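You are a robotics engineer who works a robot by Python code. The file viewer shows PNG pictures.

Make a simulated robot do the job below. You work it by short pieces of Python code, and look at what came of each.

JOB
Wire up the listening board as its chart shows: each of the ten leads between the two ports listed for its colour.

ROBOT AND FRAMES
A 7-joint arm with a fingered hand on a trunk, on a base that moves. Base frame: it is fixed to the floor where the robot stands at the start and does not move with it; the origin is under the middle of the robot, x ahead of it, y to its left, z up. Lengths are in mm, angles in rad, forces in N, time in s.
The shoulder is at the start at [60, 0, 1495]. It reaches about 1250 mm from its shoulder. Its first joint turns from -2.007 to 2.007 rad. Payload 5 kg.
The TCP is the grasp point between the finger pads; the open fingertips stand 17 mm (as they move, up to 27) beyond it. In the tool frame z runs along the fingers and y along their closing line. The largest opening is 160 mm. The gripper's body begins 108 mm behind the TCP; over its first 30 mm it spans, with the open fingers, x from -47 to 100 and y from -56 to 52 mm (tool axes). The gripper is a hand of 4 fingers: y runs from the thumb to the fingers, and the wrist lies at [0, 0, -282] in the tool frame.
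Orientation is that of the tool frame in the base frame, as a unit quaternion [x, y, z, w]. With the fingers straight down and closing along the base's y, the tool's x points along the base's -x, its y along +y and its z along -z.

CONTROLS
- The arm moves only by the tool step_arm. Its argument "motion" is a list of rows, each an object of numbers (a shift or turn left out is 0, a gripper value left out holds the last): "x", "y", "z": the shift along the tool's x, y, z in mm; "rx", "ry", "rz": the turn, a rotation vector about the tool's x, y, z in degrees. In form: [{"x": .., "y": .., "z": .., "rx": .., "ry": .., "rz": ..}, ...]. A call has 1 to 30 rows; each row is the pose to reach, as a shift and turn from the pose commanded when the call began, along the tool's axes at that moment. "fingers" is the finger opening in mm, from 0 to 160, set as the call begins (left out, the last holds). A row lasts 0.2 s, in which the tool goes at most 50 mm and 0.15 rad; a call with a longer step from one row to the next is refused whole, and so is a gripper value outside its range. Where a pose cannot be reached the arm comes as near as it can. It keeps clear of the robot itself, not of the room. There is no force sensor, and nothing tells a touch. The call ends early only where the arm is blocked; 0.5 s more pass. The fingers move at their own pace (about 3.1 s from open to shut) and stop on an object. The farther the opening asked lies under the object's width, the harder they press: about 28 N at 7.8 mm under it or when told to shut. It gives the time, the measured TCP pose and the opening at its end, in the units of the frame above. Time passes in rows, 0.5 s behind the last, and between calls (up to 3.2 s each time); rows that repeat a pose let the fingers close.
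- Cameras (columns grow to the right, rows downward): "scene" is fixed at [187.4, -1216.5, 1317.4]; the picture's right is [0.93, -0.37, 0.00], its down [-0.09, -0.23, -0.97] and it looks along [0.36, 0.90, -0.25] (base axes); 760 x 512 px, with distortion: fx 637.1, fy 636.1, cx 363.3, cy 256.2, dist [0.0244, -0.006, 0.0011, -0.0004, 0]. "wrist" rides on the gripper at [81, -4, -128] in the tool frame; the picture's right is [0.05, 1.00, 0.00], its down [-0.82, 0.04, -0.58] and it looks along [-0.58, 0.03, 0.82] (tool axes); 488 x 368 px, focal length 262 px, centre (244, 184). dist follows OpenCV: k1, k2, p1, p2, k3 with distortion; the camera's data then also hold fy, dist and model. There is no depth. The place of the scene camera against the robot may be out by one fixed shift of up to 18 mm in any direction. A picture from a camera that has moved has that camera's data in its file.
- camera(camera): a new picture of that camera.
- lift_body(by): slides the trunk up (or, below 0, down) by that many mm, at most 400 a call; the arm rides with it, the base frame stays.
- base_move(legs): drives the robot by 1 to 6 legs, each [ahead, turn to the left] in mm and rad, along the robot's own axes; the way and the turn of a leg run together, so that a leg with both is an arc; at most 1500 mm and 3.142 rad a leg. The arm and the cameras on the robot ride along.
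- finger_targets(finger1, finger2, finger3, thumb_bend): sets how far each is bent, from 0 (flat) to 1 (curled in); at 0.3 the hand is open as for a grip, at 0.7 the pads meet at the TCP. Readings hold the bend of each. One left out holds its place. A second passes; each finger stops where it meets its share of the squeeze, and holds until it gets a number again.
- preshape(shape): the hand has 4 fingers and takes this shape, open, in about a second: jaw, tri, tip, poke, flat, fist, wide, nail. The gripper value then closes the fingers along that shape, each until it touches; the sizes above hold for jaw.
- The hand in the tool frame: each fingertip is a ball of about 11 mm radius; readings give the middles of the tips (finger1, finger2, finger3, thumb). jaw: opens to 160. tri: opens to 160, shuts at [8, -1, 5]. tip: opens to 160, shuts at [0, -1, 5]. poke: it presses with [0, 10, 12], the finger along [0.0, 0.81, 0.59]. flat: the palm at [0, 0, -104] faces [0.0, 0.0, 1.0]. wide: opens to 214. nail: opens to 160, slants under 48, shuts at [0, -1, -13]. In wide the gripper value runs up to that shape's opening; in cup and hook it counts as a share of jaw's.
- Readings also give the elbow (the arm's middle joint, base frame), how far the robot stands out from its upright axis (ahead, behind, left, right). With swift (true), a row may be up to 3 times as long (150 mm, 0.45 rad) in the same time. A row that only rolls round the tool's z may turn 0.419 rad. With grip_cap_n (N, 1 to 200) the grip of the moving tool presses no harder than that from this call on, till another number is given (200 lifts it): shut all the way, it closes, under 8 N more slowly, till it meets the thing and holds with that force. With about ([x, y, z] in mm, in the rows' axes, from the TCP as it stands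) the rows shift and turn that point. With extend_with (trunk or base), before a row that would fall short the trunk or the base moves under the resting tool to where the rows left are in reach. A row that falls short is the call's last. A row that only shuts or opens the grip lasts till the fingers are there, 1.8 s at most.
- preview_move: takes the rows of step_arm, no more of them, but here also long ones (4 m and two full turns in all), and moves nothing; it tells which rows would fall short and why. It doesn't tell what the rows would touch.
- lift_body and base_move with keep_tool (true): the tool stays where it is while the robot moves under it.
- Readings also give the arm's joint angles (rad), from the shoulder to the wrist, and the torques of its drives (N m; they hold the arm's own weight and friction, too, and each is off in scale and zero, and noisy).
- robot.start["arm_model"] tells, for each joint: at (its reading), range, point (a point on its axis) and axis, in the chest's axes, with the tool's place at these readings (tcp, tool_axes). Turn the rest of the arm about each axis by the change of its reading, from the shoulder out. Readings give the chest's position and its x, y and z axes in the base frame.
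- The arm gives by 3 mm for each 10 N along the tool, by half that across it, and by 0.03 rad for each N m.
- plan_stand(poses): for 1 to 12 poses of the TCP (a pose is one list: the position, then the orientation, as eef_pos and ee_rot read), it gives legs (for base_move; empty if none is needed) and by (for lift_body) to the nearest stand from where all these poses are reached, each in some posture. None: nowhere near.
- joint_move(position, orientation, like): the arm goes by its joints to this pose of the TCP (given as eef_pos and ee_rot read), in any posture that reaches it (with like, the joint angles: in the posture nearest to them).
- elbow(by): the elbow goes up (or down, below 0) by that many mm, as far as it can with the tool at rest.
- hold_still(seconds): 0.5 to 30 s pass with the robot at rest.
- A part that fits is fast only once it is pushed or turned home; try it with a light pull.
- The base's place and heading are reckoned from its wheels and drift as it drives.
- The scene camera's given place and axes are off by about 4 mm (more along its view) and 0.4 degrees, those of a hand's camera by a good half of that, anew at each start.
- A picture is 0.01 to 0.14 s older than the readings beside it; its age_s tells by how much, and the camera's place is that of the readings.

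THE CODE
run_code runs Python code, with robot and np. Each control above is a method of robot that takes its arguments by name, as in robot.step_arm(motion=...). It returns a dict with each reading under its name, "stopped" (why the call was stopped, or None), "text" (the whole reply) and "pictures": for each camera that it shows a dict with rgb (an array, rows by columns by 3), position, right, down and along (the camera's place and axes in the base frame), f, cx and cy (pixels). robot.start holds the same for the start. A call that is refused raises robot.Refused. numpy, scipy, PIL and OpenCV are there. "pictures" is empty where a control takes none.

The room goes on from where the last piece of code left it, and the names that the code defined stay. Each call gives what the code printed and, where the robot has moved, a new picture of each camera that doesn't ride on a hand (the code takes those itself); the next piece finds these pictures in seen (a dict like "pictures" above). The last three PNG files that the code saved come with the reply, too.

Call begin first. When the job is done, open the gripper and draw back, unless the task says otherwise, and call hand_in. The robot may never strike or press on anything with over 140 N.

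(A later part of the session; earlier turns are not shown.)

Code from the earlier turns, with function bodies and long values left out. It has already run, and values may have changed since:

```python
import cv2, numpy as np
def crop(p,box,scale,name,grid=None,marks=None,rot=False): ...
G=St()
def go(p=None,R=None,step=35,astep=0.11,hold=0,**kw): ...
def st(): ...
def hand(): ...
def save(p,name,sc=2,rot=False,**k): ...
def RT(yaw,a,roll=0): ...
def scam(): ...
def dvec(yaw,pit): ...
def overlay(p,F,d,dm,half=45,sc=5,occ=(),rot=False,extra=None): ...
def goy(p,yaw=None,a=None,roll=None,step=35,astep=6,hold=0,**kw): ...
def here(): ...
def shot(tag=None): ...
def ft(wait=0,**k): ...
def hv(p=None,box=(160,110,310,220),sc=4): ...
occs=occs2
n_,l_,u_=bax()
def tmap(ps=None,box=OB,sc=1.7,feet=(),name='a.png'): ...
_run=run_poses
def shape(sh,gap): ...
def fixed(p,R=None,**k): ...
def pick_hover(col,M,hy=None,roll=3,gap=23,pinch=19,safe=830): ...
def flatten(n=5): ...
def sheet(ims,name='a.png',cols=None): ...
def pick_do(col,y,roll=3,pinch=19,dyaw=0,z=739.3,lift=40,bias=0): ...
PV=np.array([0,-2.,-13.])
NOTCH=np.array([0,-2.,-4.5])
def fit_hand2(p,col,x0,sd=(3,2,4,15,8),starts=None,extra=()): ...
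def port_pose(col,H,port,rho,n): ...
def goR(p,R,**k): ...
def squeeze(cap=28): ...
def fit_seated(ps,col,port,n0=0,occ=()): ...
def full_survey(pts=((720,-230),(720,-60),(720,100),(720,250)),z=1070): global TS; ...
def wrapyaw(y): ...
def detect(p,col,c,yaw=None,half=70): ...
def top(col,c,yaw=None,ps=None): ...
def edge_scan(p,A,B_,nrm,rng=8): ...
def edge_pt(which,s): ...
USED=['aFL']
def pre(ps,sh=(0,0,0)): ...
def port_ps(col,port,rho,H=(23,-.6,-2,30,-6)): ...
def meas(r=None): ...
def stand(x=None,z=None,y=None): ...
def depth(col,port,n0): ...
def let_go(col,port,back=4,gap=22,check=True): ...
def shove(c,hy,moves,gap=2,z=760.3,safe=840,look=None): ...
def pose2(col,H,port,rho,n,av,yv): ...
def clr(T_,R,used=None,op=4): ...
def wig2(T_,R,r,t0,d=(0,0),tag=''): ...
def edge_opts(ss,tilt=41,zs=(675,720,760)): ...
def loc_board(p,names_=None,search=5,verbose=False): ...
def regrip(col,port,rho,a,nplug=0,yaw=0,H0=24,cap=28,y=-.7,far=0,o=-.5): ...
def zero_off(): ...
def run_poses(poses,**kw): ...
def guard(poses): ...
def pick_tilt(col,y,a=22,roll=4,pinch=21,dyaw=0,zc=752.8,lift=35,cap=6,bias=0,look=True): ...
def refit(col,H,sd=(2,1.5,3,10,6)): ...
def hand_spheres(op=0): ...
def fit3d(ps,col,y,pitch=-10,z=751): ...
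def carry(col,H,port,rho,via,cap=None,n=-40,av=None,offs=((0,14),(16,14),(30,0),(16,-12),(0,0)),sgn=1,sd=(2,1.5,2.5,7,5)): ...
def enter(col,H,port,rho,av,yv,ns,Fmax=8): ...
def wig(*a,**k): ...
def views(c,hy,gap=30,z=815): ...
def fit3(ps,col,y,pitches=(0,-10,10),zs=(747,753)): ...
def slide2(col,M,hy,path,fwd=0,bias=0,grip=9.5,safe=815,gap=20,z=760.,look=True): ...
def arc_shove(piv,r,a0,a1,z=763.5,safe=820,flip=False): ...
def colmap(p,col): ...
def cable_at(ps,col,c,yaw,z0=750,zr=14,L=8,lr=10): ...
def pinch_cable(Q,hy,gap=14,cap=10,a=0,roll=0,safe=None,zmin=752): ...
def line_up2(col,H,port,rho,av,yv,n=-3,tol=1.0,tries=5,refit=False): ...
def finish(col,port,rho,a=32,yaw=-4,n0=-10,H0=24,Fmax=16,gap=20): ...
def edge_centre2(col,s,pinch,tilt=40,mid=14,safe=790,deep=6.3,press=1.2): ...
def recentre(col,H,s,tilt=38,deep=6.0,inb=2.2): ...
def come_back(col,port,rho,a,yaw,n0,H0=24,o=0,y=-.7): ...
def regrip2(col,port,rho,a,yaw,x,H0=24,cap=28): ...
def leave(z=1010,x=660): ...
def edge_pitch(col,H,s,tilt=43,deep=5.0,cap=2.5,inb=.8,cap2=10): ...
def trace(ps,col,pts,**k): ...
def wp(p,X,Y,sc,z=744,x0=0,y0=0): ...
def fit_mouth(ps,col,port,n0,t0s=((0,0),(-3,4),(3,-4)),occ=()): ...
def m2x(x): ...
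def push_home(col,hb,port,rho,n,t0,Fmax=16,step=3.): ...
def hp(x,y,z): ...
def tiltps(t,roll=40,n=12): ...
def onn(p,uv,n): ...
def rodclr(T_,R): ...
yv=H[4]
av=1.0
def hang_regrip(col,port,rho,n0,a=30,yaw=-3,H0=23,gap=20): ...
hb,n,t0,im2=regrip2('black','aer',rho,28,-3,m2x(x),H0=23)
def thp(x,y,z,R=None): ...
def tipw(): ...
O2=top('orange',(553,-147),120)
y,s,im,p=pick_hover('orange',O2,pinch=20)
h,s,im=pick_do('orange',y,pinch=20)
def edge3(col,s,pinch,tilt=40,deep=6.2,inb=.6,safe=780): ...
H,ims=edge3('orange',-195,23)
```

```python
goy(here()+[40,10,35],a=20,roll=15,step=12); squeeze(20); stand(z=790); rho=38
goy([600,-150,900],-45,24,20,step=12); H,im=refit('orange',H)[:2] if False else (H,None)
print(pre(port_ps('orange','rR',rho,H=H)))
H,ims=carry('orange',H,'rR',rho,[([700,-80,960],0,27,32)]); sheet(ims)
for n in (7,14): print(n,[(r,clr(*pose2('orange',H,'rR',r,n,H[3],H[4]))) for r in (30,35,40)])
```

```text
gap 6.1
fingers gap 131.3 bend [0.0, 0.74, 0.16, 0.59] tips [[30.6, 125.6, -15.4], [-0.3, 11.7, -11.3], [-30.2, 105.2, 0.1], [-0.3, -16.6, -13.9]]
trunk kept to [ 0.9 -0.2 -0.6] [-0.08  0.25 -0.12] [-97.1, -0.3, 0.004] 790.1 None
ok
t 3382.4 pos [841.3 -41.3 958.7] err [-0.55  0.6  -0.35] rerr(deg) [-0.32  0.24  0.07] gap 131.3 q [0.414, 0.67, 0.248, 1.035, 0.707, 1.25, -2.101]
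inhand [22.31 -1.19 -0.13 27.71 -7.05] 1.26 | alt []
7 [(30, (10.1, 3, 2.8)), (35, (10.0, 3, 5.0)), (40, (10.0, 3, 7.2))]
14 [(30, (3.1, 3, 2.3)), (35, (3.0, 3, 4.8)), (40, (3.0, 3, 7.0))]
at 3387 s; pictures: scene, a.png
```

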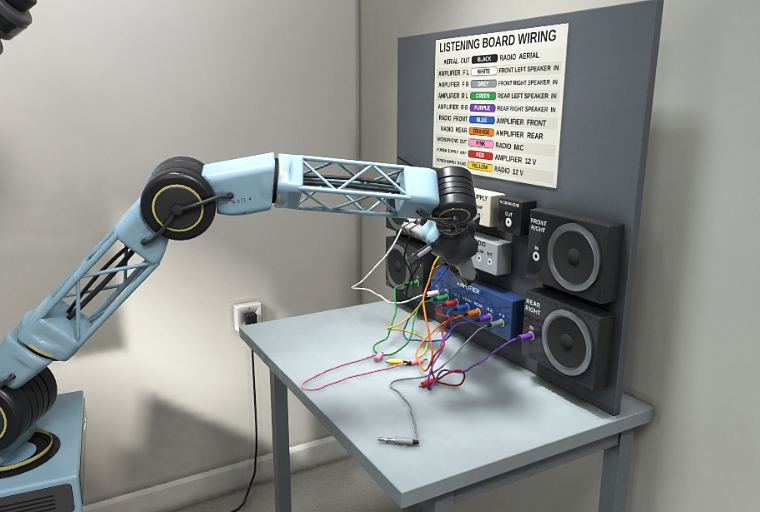

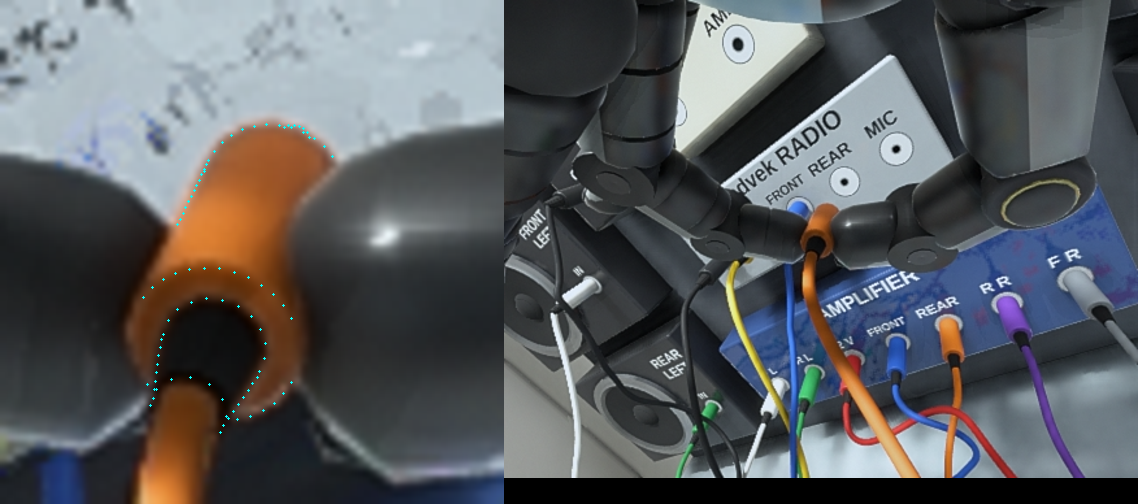

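```python
flatten(8); hand(); assert G.last['bend'][2]<.04
av=H[3]; yv=H[4]
H,tb,im=line_up2('orange',H,'rR',rho,av,yv)
t0,n,im2=enter('orange',H,'rR',rho,av,yv,[0,2,4,6,8,10,12]); sheet([im,im2])
```

```text
fingers gap 131.3 bend [0.0, 0.74, 0.16, 0.59] tips [[30.6, 125.6, -15.4], [-0.3, 11.7, -11.3], [-30.2, 105.2, 0.1], [-0.3, -16.6, -13.9]]
Traceback (most recent call last):
  File "code303", line 1, in <module>
    flatten(8); hand(); assert G.last['bend'][2]<.04
                               ^^^^^^^^^^^^^^^^^^^^^
AssertionError
at 3394 s; pictures: scene
```

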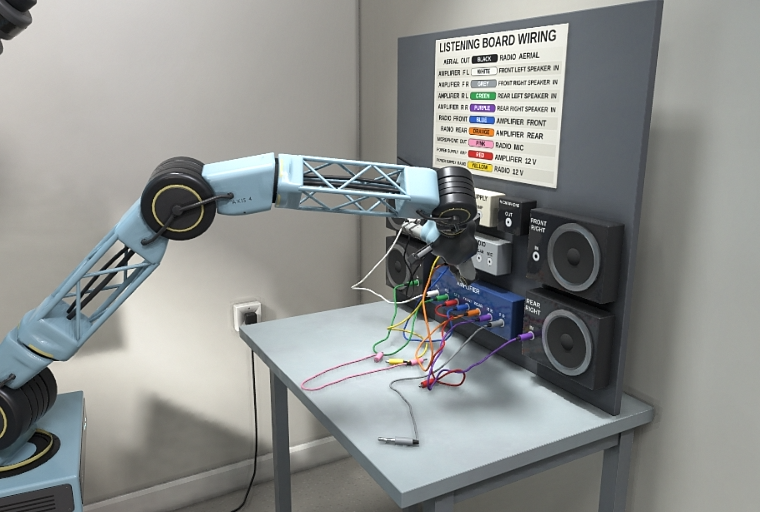

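```python
go(G.p-n_*15,step=8)
ft(0,finger3=0); print(G.last['bend'])
if G.last['bend'][2]>.04:
    ft(0,finger3=.22); print(G.last['bend']); 
    for k in range(3): ft(0,finger3=0); print(G.last['bend'])
hand()
```

```text
[0.0, 0.74, 0.16, 0.59]
[0.0, 0.74, 0.16, 0.59]
[0.0, 0.74, 0.16, 0.59]
[0.0, 0.74, 0.16, 0.59]
[0.0, 0.74, 0.16, 0.59]
fingers gap 131.3 bend [0.0, 0.74, 0.16, 0.59] tips [[30.6, 125.6, -15.4], [-0.3, 11.7, -11.3], [-30.2, 105.2, 0.1], [-0.3, -16.6, -13.9]]
at 3399 s; pictures: scene
```

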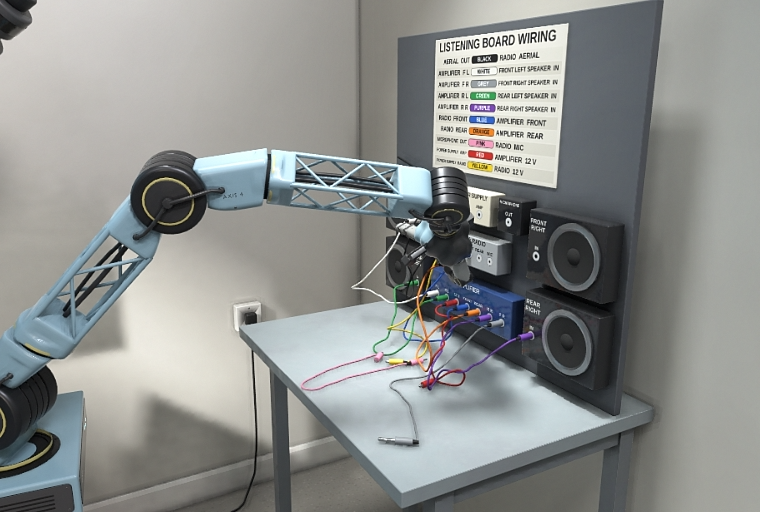

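```python
print(G.last['text'][:260])
go(fingers=0,grip_cap_n=22,hold=4); print(G.last['bend'],G.last['finger_gap'])
for k in range(4):
    ft(0,finger1=0,finger3=0); print(G.last['bend'])
    if max(G.last['bend'][0],G.last['bend'][2])<.025: break
hand()
```

```text
t: 3399.1
eef_pos: [827.0, -40.4, 958.5]
ee_rot: [-0.06, 0.907, 0.348, 0.23]
finger_gap: 131.3
shape: fingers
bend: [0.0, 0.74, 0.16, 0.59]
fingertips: [[30.6, 125.6, -15.4], [-0.3, 11.7, -11.3], [-30.2, 105.2, 0.1], [-0.3, -16.6, -13.9]]
joint angles: [0.438,
[0.23, 0.74, 0.15, 0.59] 5.4
[0.06, 0.74, 0.09, 0.59]
[0.01, 0.74, 0.09, 0.59]
[0.01, 0.74, 0.06, 0.59]
[0.01, 0.74, 0.06, 0.59]
fingers gap 130.6 bend [0.01, 0.74, 0.06, 0.59] tips [[30.0, 126.8, -15.7], [-0.3, 11.7, -11.3], [-29.6, 117.9, -10.0], [-0.3, -16.6, -13.9]]
at 3404 s; pictures: scene
```

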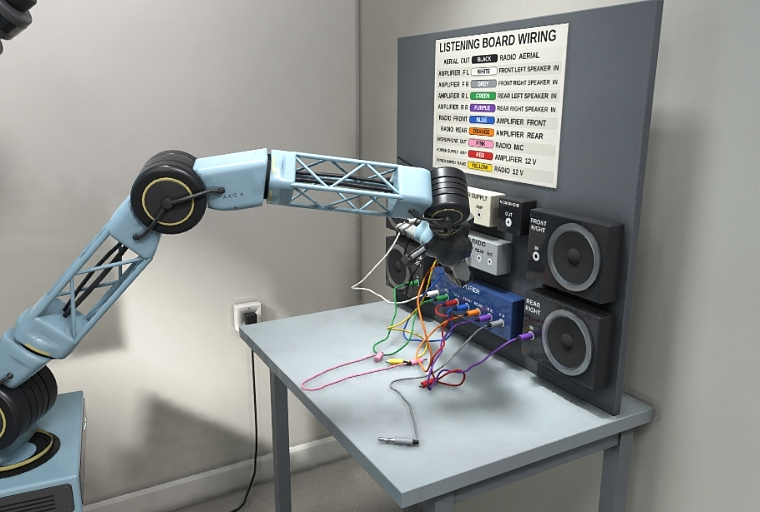

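```python
flatten(6); hand(); extra=(G.last['fingertips'][2][2]+16)*np.sin(np.radians(H[3])); print('extra reach',round(extra,1))
av=H[3]; yv=H[4]; G.tips=G.last['fingertips']
H,tb,im=line_up2('orange',H,'rR',rho,av,yv,refit=True)
t0,n,im2=enter('orange',H,'rR',rho,av,yv,[0,2,4,6,8,10]); sheet([im,im2])
```

```text
fingers gap 130.6 bend [0.01, 0.74, 0.02, 0.59] tips [[30.0, 126.8, -15.7], [-0.3, 11.7, -11.3], [-29.3, 122.0, -12.9], [-0.3, -16.6, -13.9]]
extra reach 1.4
loc {'a12': 17, 'aF': 35, 'aFL': 35, 'aFR': 38, 'aR': 36, 'aRL': 36, 'aRR': 36, 'psA': 35, 'r12': 7, 'rAer': 23, 'rMic': 47, 'rR': 40} [0.76 0.03 0.91] [0.03 0.1  0.03] mad 0.1
inhand [22.15 -1.26 -0.05 28.16 -6.06] 1.25 | alt []
tip n,l,u [-10.55  -0.38  -1.77] dir deg [1.15 0.25] hand off [-0.4   0.9  -0.68]
loc {'a12': 17, 'aF': 36, 'aFL': 29, 'aFR': 37, 'aR': 37, 'aRL': 36, 'aRR': 36, 'psA': 32, 'r12': 8, 'rAer': 22, 'rMic': 46, 'rR': 27} [ 1.14 -1.35  0.58] [0.04 0.   0.11] mad 0.13
tip n,l,u [-2.53  0.35  0.27] dir deg [1.16 0.21] hand off [ 0.02  1.24 -0.39]
0 lag [ 0.1  1.9 -0.4] F [ 1.  1. -2.]
2 lag [ 0.2  1.3 -0.4] F [ 1. -0. -1.]
4 lag [ 0.4  1.6 -0.3] F [ 1.  1. -1.]
6 lag [-1.1  2.   0.3] F [3. 1. 0.]
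8 lag [-0.9  1.7 -0.9] F [3. 0. 0.]
10 lag [-1.1 -0.1  0. ] F [ 4. -1.  3.]
at 3418 s; pictures: scene, a.png
```

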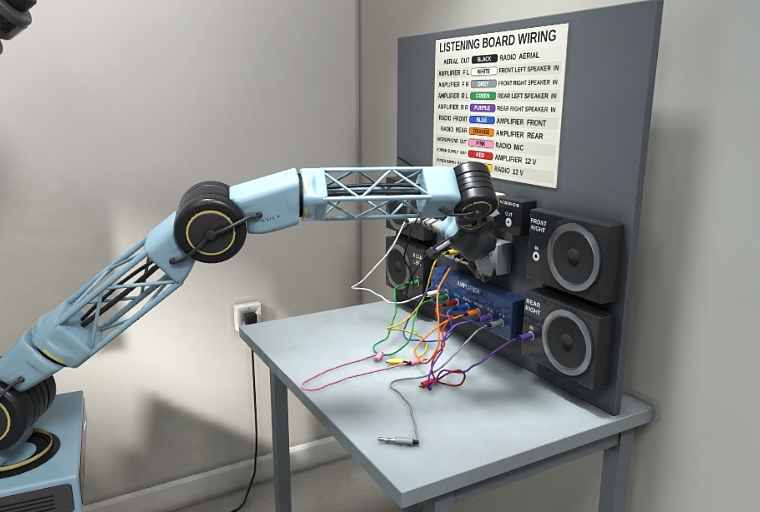

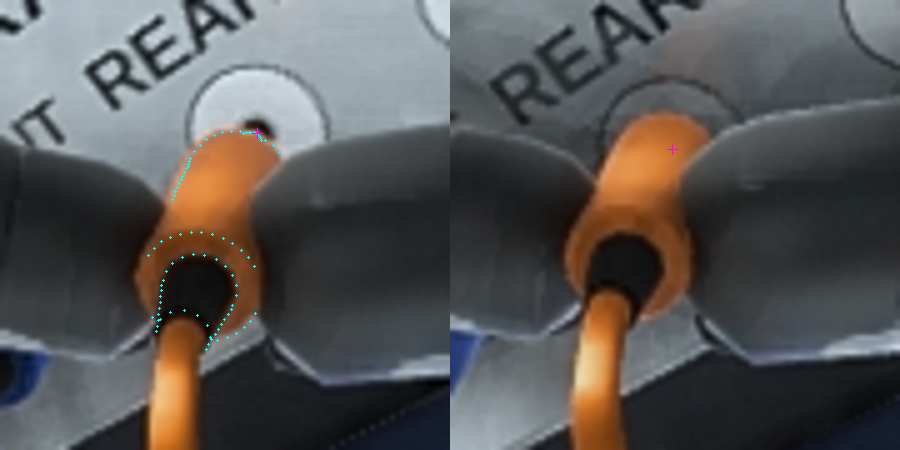

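```python
def flatten(n=5):
    for rep_ in range(3):
        for k in range(n):
            if G.last['shape']=='fingers' and G.last['bend'][0]<.1 and G.last['bend'][2]<.025: return
            ft(0,finger1=0,finger3=0)
        if G.last['bend'][2]<.035: return
        print('finger3 at',G.last['bend'][2]); return
e,F=wig2(*pose2('orange',H,'rR',rho,12,av,yv),1.0,t0,tag=12)
col,port='orange','rR'; go(G.p-n_*1.5,hold=1); go(fingers=20,grip_cap_n=200,hold=3)
T_,R=port_pose(col,[27,-.7,-.5,36,-6],port,39,13.7-6); goR(T_,R,step=5,astep=.05,hold=3)
x,im=depth(col,port,-6)
hb,n,t0,ims=regrip2(col,port,39,36,-6,x,H0=24); hand(); sheet([im]+ims)
```

```text
12 lag [-1.   0.   1.2] F [ 9. -1.  1.]
depth [-1.74  0.12 -0.14 -0.12  1.3 ] 1.17
clear (5.2, 3, 6.7, 1)
regrip err [-0.4 -0.7 -0.2]
gap 7.1 [ 0.4 -0.2  1.2]
fingers gap 127.5 bend [0.04, 0.74, 0.01, 0.87] tips [[30.8, 122.5, -14.0], [-0.8, 12.9, -12.7], [-30.5, 124.4, -14.4], [0.0, -16.7, -15.1]]
at 3428 s; pictures: scene, a.png
```

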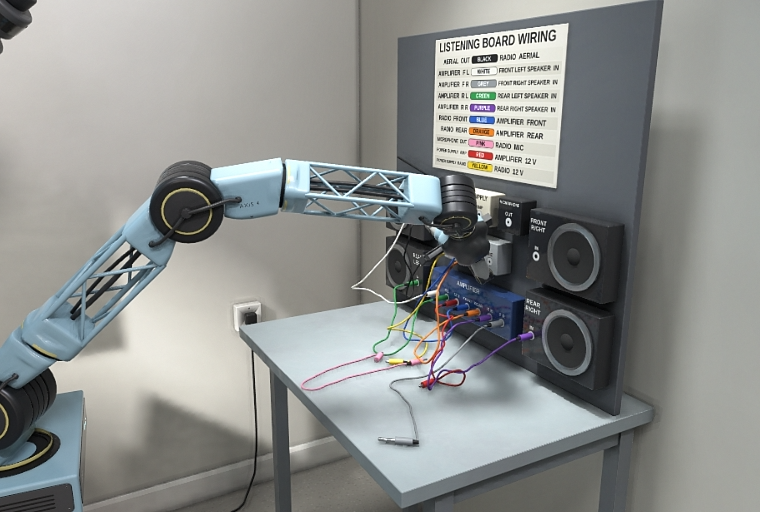

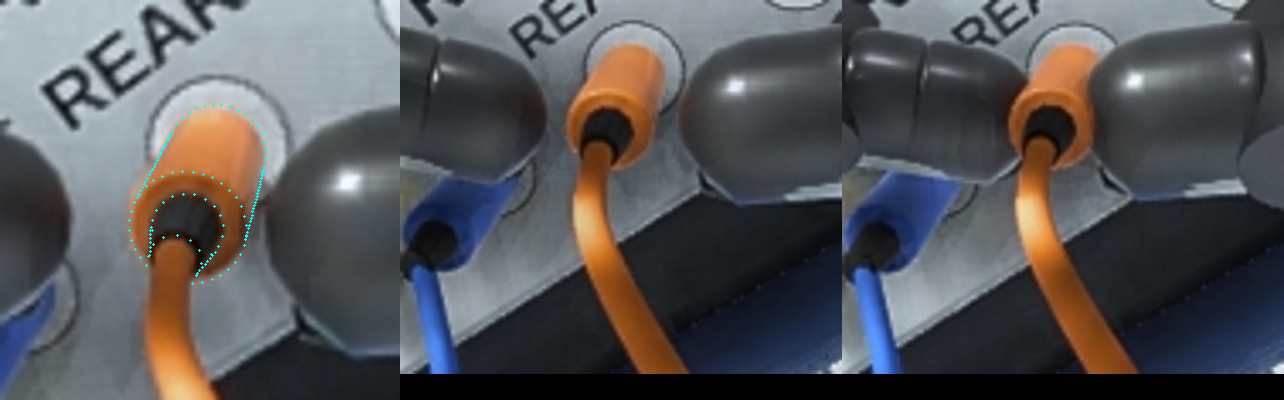

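```python
im=push_home('orange',hb,'rR',39,n,t0,step=2.,Fmax=15)
x,ims=let_go('orange','rR',back=4); sheet([im]+ims)
```

```text
14.0 lag [-1.4  0.2  0.2] F [7. 1. 3.]
16.7 lag [-2.8  0.1 -1.3] F [13. -1.  6.]
18.7 lag [-0.6  1.  -0.5] F [8. 1. 2.]
20.7 lag [-2.3  0.6 -0.5] F [13. -1.  5.]
22.7 lag [-3.7  0.5 -1.6] F [14.  1.  5.]
24.7 lag [-4.3 -0.5 -1.9] F [14.  0.  3.]
loc {'a12': 36, 'aF': 35, 'aFR': 38, 'aR': 37, 'aRR': 36, 'aer': 38, 'psA': 48, 'r12': 34, 'rAer': 26, 'rF': 30, 'rR': 33} [ 0.8  -0.79  0.82] [-0.07 -0.02 -0.03] mad 0.1
loc {'aF': 33, 'aFR': 37, 'aR': 34, 'aRR': 34, 'aer': 37, 'mic': 48, 'psA': 14, 'psR': 48, 'r12': 34, 'rAer': 26, 'rF': 32, 'rMic': 40, 'rR': 33} [-0.03 -0.82 -0.38] [-0.04 -0.04 -0.03] mad 0.09
seat [ 0.2   0.19  0.08 -0.84  0.23] 1.24
at 3445 s; pictures: scene, a.png
```

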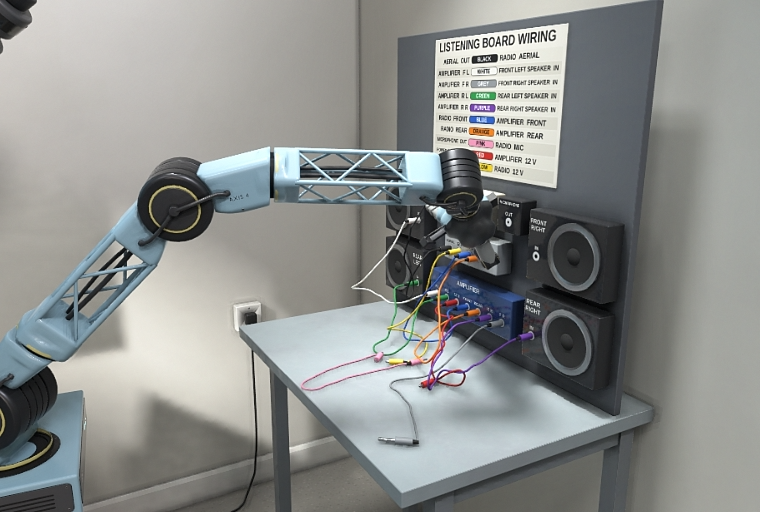

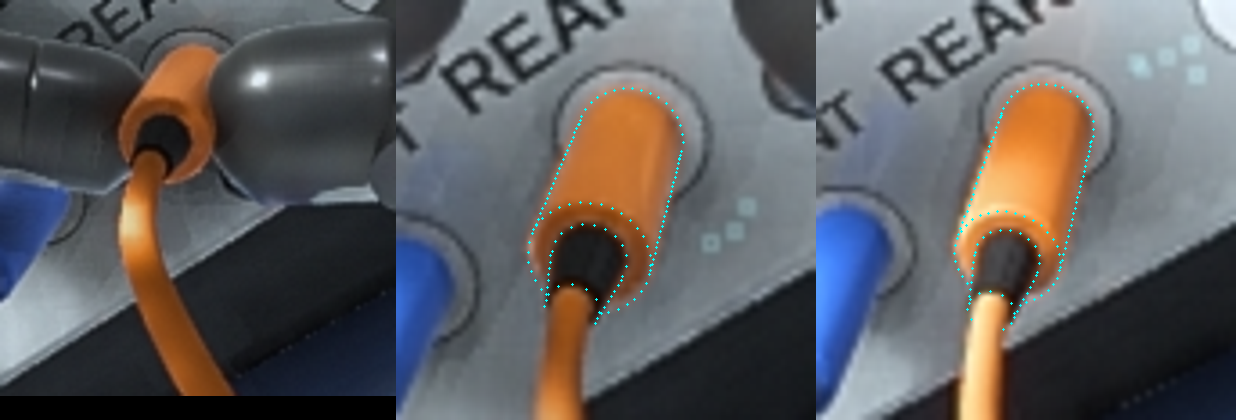

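```python
USED.append('rR'); p=shot(); loc_board(p); ims=[]
for col,port in (('orange','aR'),('purple','aRR'),('blue','aF'),('red','a12')):
    x,s,m=fit_seated([p],col,port,n0=0,occ=occs(p)); print(port,x.round(1),round(s,2)); ims.append(overlay(p,*m,half=30,sc=5,rot=True))
sheet(ims,'b.png')
leave(z=1060,x=640); full_survey(pts=((690,-240),(740,-120),(720,-10),(700,110))); tmap()
```

```text
aR [-0.6  0.   0.  -0.3 -0.2] 1.43
aRR [-0.1  0.1 -0.  -0.2  1. ] 1.07
aF [-0.3  0.   0.  -0.1 -0.1] 1.47
code16:66: RuntimeWarning: invalid value encountered in scalar divide
  return x,-r.fun/sum(w.sum() for w in W)
a12 [0. 0. 0. 0. 0.] nan
at 3465 s; pictures: scene, b.png, a.png
```

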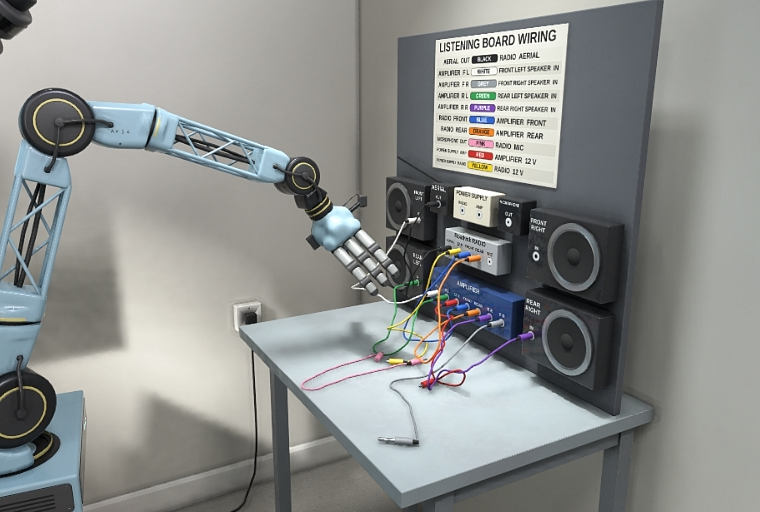

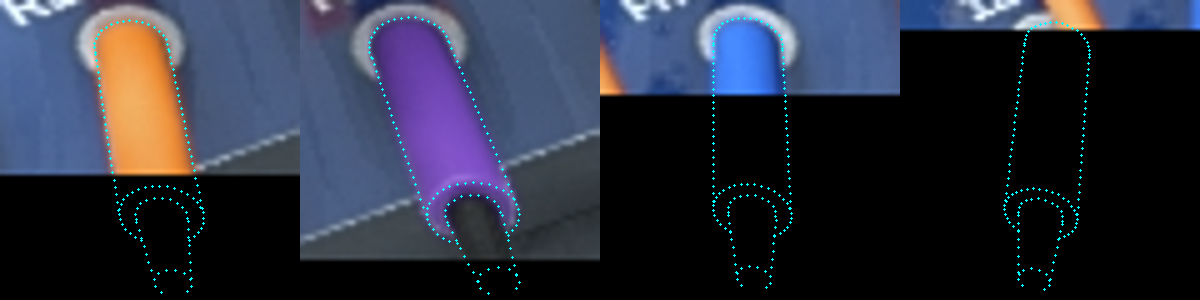

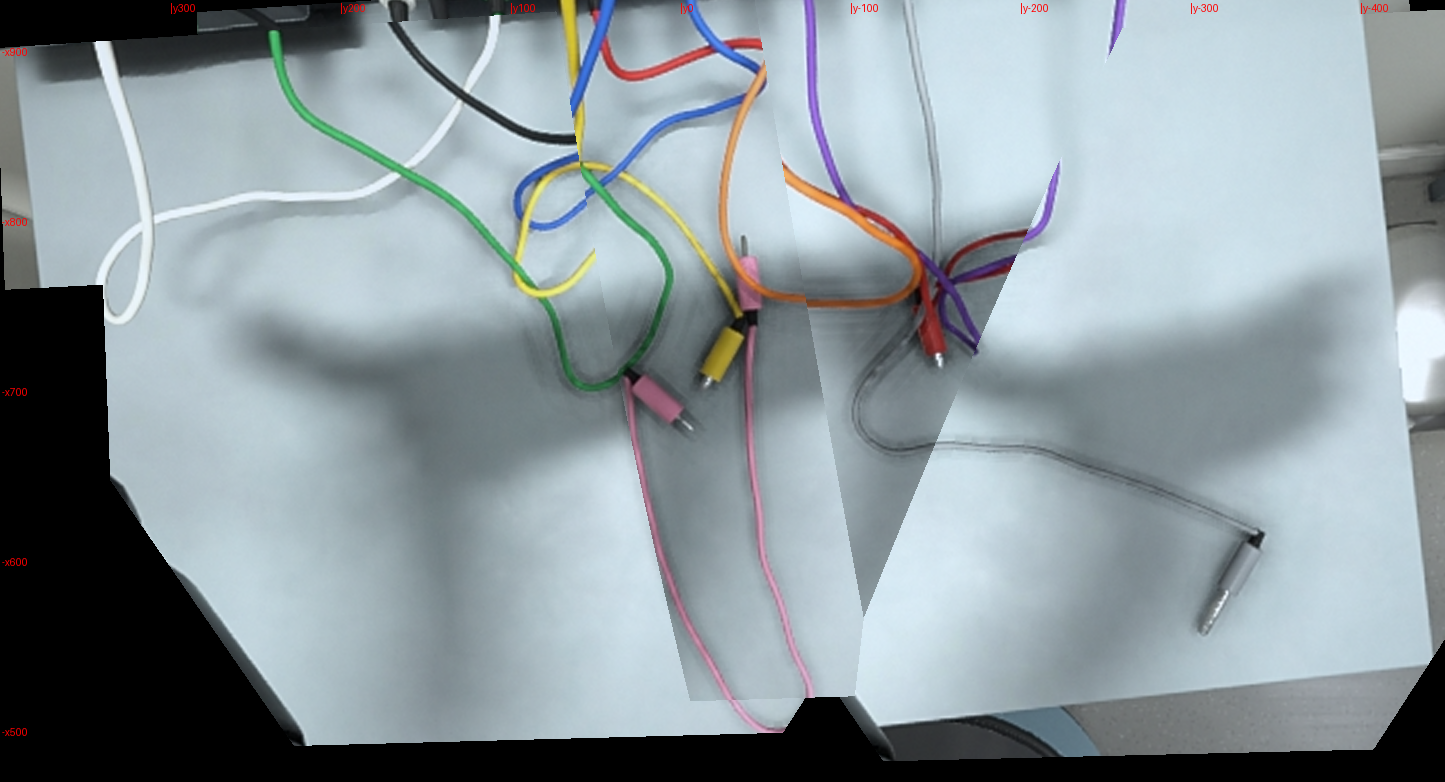

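```python
G.mode='tip'; goy([640,-5,900],22,0,0); stand(z=740)
ims=shove((648,-6),22,[(-12,30),(-28,70),(-48,115),(-62,145)],z=757.0,safe=840); sheet(ims[1:]+[crop(scam(),(270,290,450,410),3.6,None)])
```

```text
trunk kept to [-0.6 -1.4  0.9] [-0.25  0.07 -0.1 ] [-97.1, -0.3, 0.004] 742.1 None
t 3485.5 pos [647.7  -5.6 789.6] err [ 0.64 -0.72 -0.08] rerr(deg) [-0.25  0.07 -0.1 ] gap 0.0 q [0.211, 0.412, 0.281, 1.51, -0.122, 1.239, -1.864]
down [-1.25 -0.81  0.3 ]
down [-1.35 -0.41  1.6 ]
at 3496 s; pictures: scene, a.png
```

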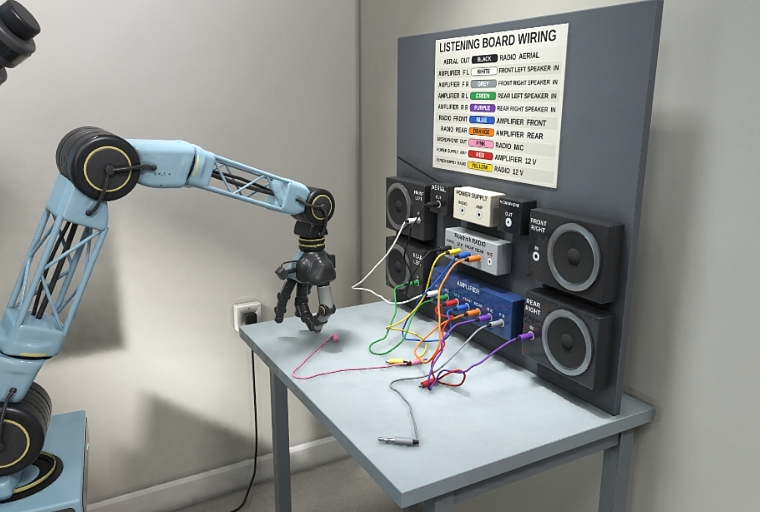

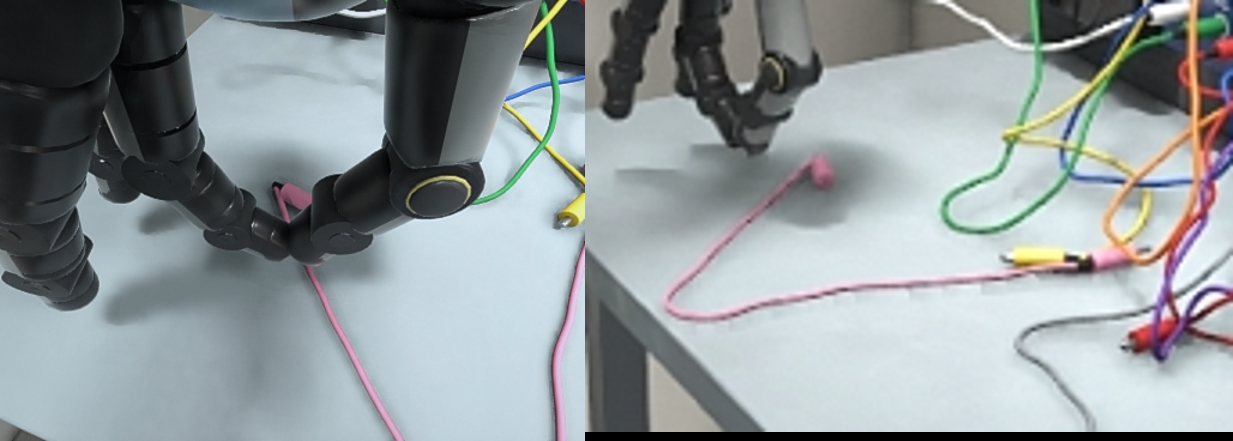

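```python
goy([600,130,880],-20,0,0,step=20); full_survey(pts=((660,130),(700,0)),z=1030); im=tmap(box=(470,-120,800,300),sc=2.6)
K2=top('pink',(640,150),-110)
```

```text
pink [ 644.89  158.98 -101.03] 1.11
at 3509 s; pictures: scene, a.png
```

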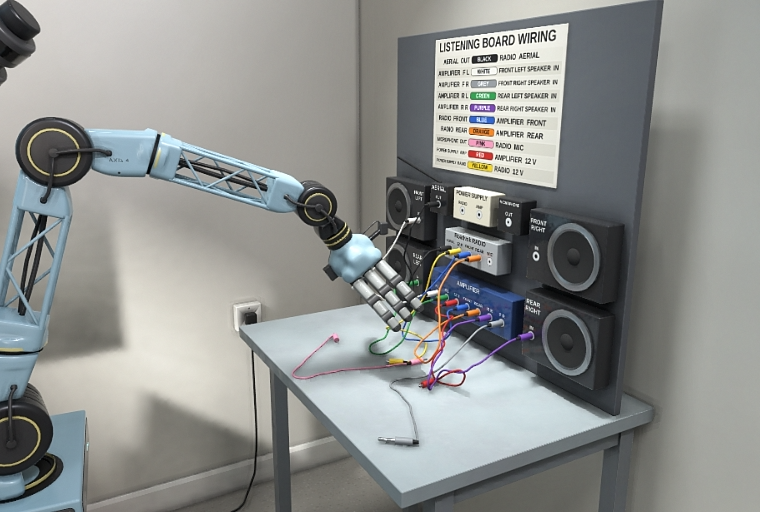

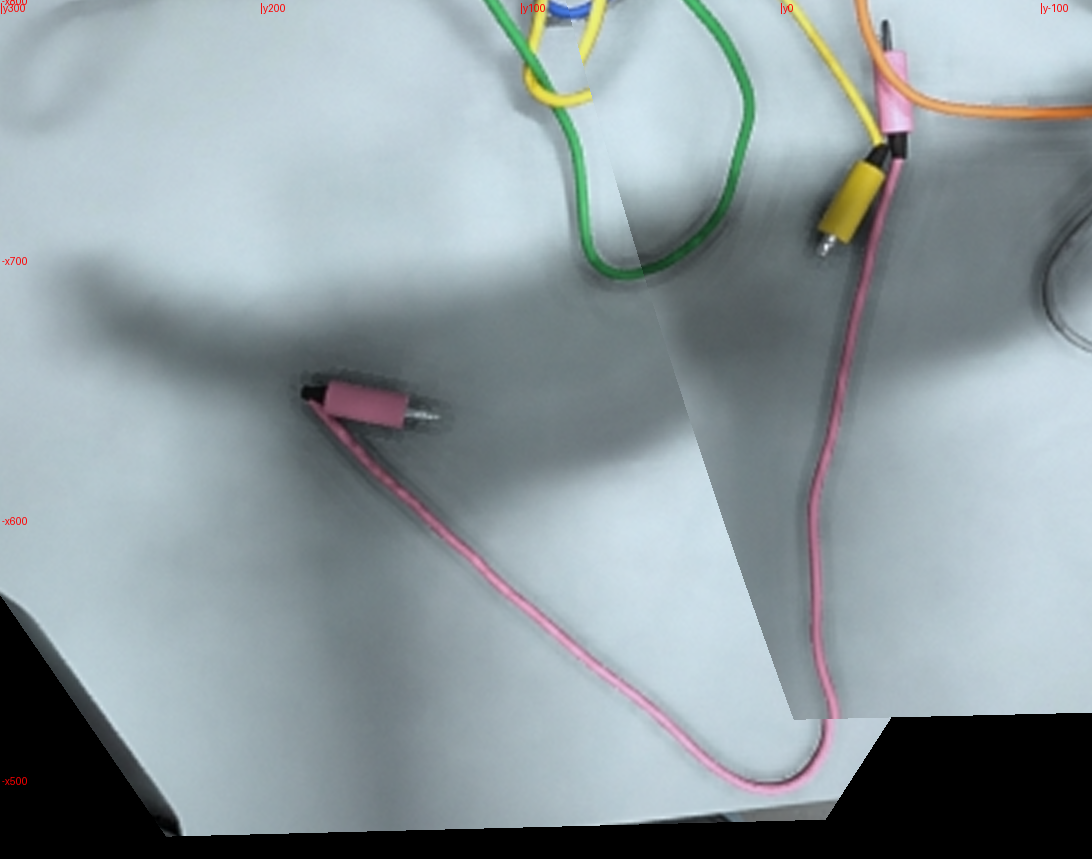

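```python
goy([620,135,880],-30,0,0,step=20)
ims=arc_shove((649,183),54,-120,-25,z=759.8,safe=830); sheet(ims)
```

```text
down [-1.5   0.27  0.  ]
at 3534 s; pictures: scene, a.png
```

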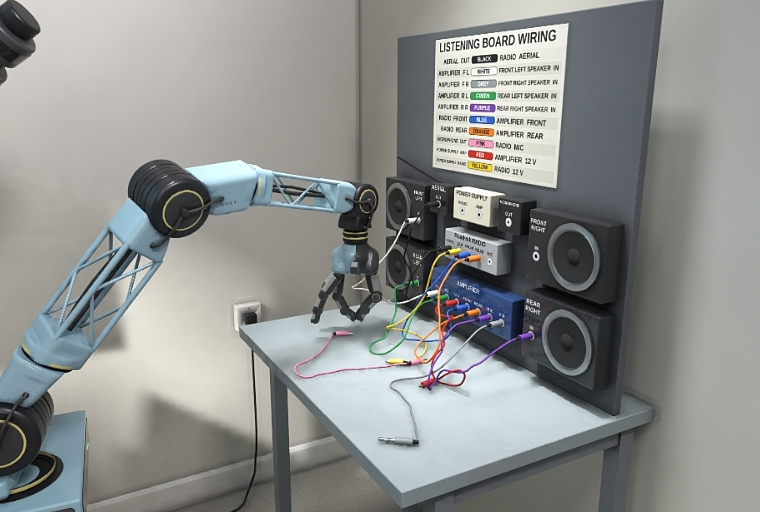

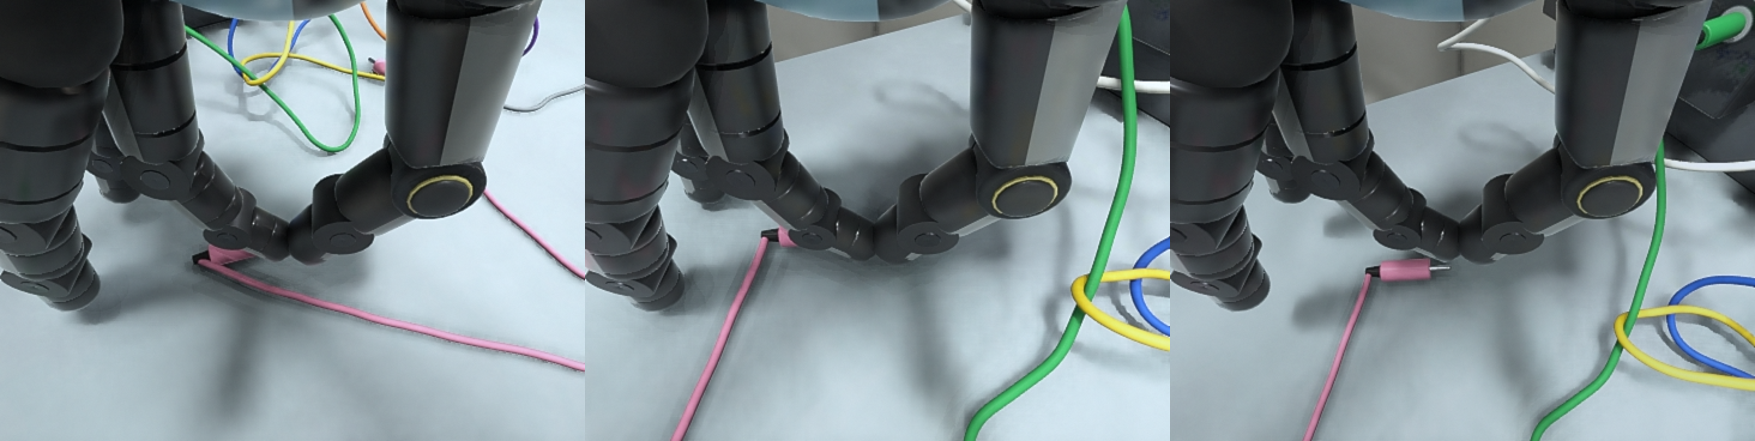

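```python
p=shot(); c=wp(p,1405,270,1.2,z=746.5,x0=1170) if False else None
cands=detect(p,'pink',(675,180),-20,half=45); K2=cands[0][0]; print(K2,cands[0][1])
G.mode='nail'; goy([665,180,850],K2[2],0,0,step=15)
y,s,im,p=pick_hover('pink',K2,pinch=20); sheet([im,save(p,None,1.4,rot=True)])
```

```text
[669.05 180.73 -18.05] 1.073754805482839
hover pink [669.92 180.39 -19.03] 1.08 moved [ 0.87 -0.34]
at 3544 s; pictures: scene, a.png
```

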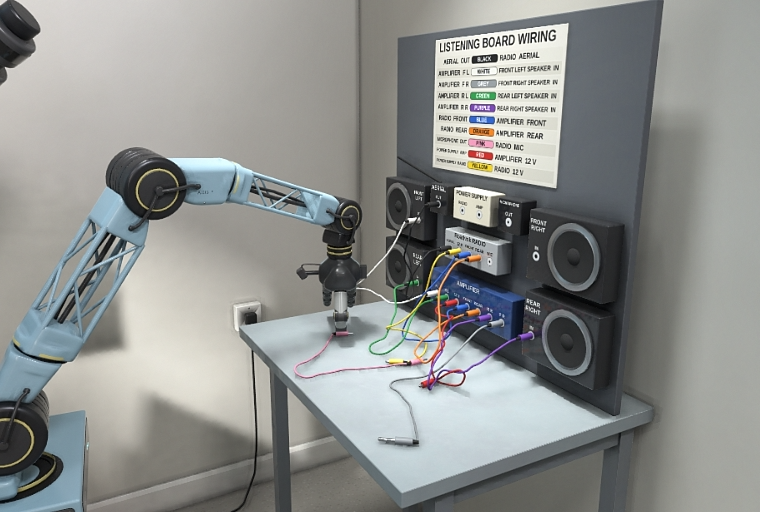

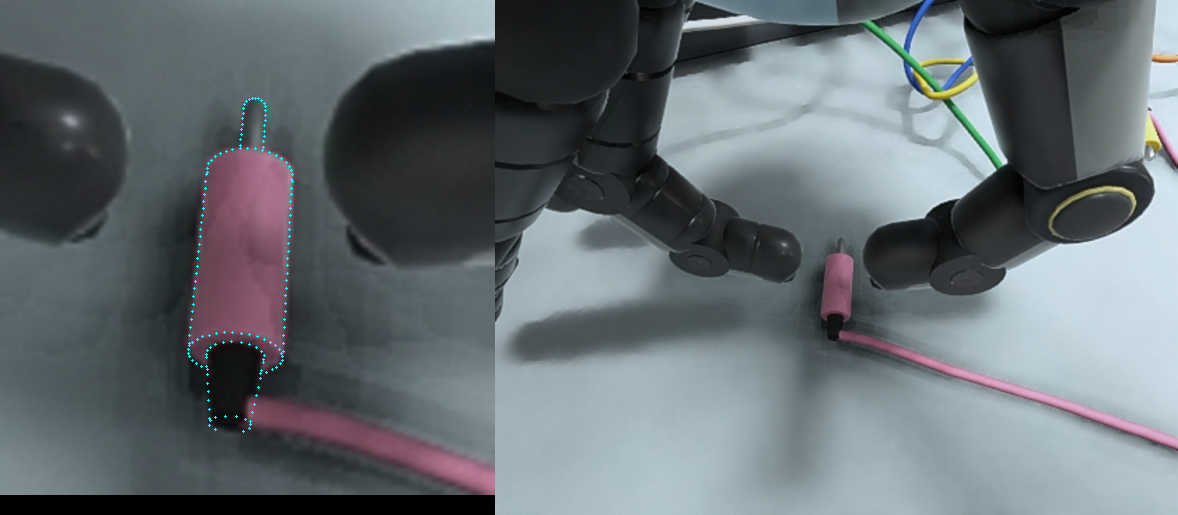

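```python
h,s,im=pick_do('pink',y,pinch=20)
for v in (([640,140,870],-35,0,3),([590,30,960],-60,0,5),([560,-130,960],-83,0,8),([545,-300,880],-83,0,12),([520,-275,782],-83,0,20)): goy(*v,step=12)
stand(z=682); st(); edge_opts([-180,-210,-240],zs=(682,))
sheet([im,save(shot(),None,1.4,rot=True),crop(scam(),(270,320,470,480),3.2,None)])
```

```text
down [0.68 1.37 1.7 ] [  0.39 -36.43   3.5  -19.26   0.1   -0.03   0.2 ]
nail gap 4.6 bend [0.27, 0.74, 0.16, 0.59] tips [[30.3, 95.5, 3.8], [0.9, 10.7, -11.7], [-29.3, 106.9, -1.1], [0.0, -17.0, -14.6]]
inhand [-8.11 -2.   -0.38 -1.11  0.15] 1.22
trunk kept to [-1.4 -1.   1.1] [-0.11  0.24  0.07] [-97.1, -0.3, 0.004] 680.8 None
t 3569.5 pos [ 518.2 -276.5  782.6] err [0.23 0.11 0.48] rerr(deg) [-0.11  0.24  0.07] gap 129.0 q [0.443, 0.108, -0.124, 1.827, 0.281, 0.953, -0.822]
682 [(-180, 'ok'), (-210, 'ok'), (-240, 'ok')]
at 3569 s; pictures: scene, a.png
```

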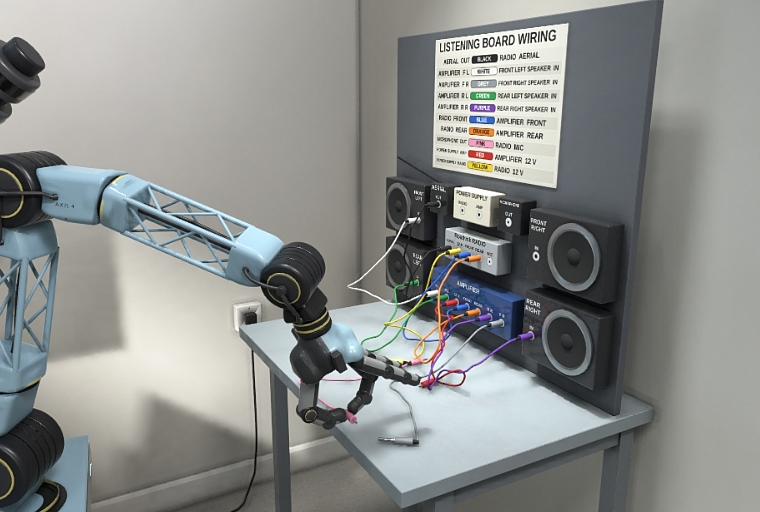

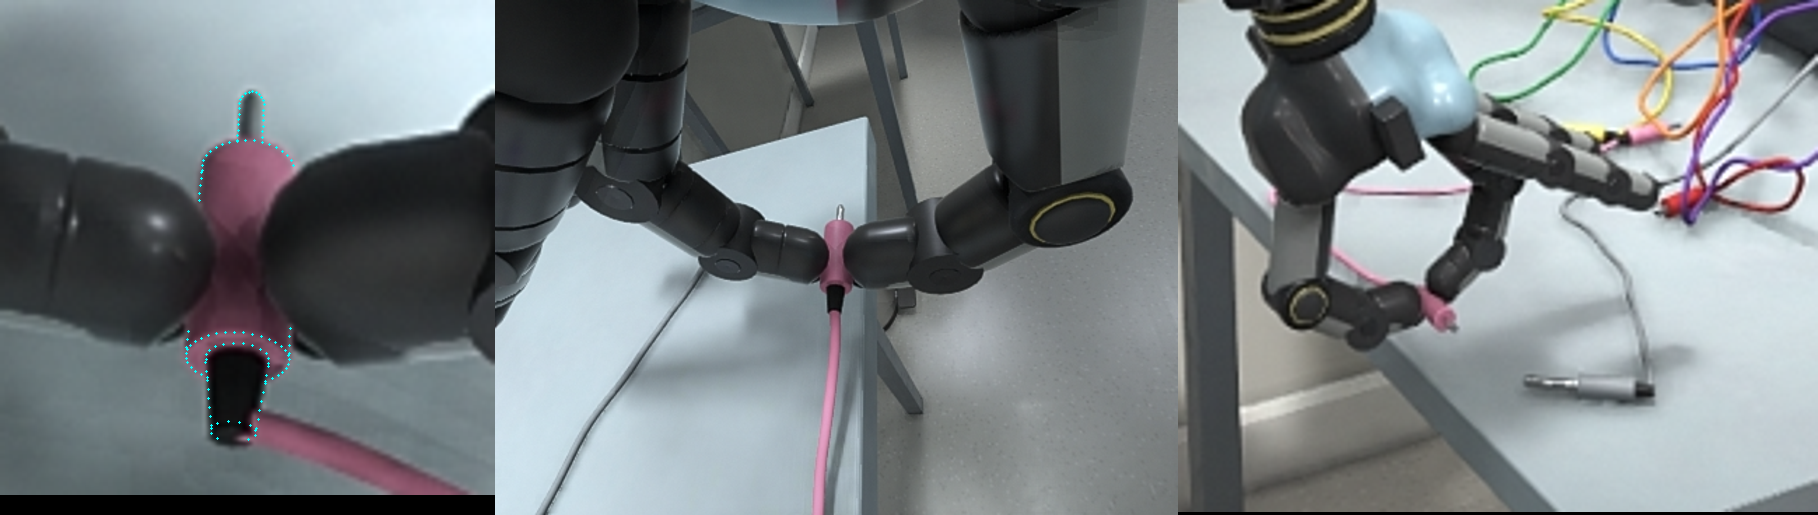

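```python
H,ims=edge3('pink',-222,23,tilt=41); sheet(ims)
```

```text
edge scan [-0.2  0.4  0.4  0.6 -0.2  0.2  0.2 -0.2 -0.4]
press -1.8
eased -0.6 11.6
roll 36 gap 9.6
finger3 at 0.04
inhand [21.81 -1.34 -0.09 31.88 -2.76] 1.38 | alt [(np.float64(1.0), [22.4, -0.5, -1.3, 24.7, 1.5])]
at 3585 s; pictures: scene, a.png
```

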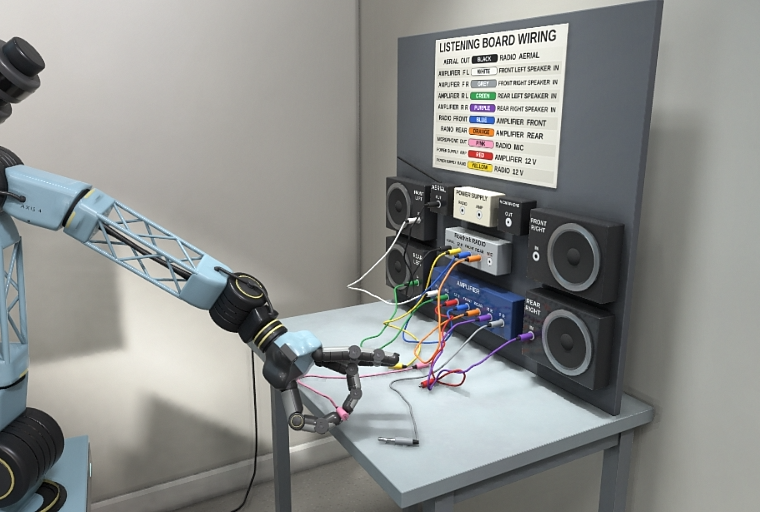

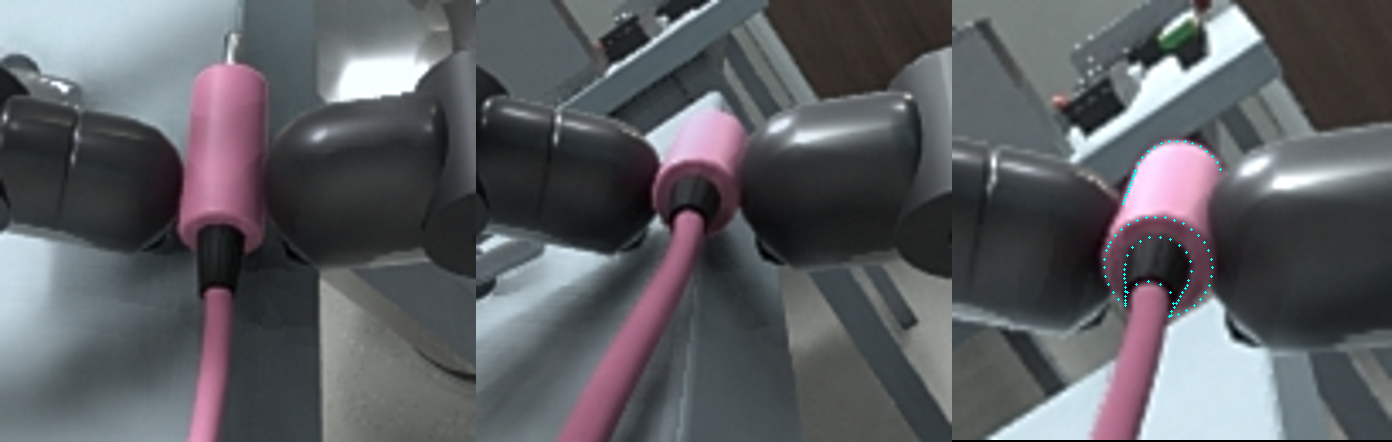

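```python
goy(here()+[20,20,60],a=20,roll=15,step=12); squeeze(20); goy([540,-200,950],-50,25,10,step=14); stand(z=1000); out=[]
for P in ([520,-140,1160],[520,-120,1230],[540,-100,1330]):
    goy(P,-20,25,5,step=10,hold=4); out.append(crop(scam(),(270,230,490,430),2.7,None))
sheet(out)
```

```text
gap 6.2
fingers gap 128.5 bend [0.03, 0.74, 0.02, 0.59] tips [[30.0, 123.4, -13.9], [0.7, 11.7, -12.3], [-30.0, 124.0, -13.6], [0.3, -17.0, -15.4]]
trunk kept to [-0.8  1.3 -1.6] [0.01 0.3  0.01] [-97.1, -0.3, 0.004] 999.3 None
at 3608 s; pictures: scene, a.png
```

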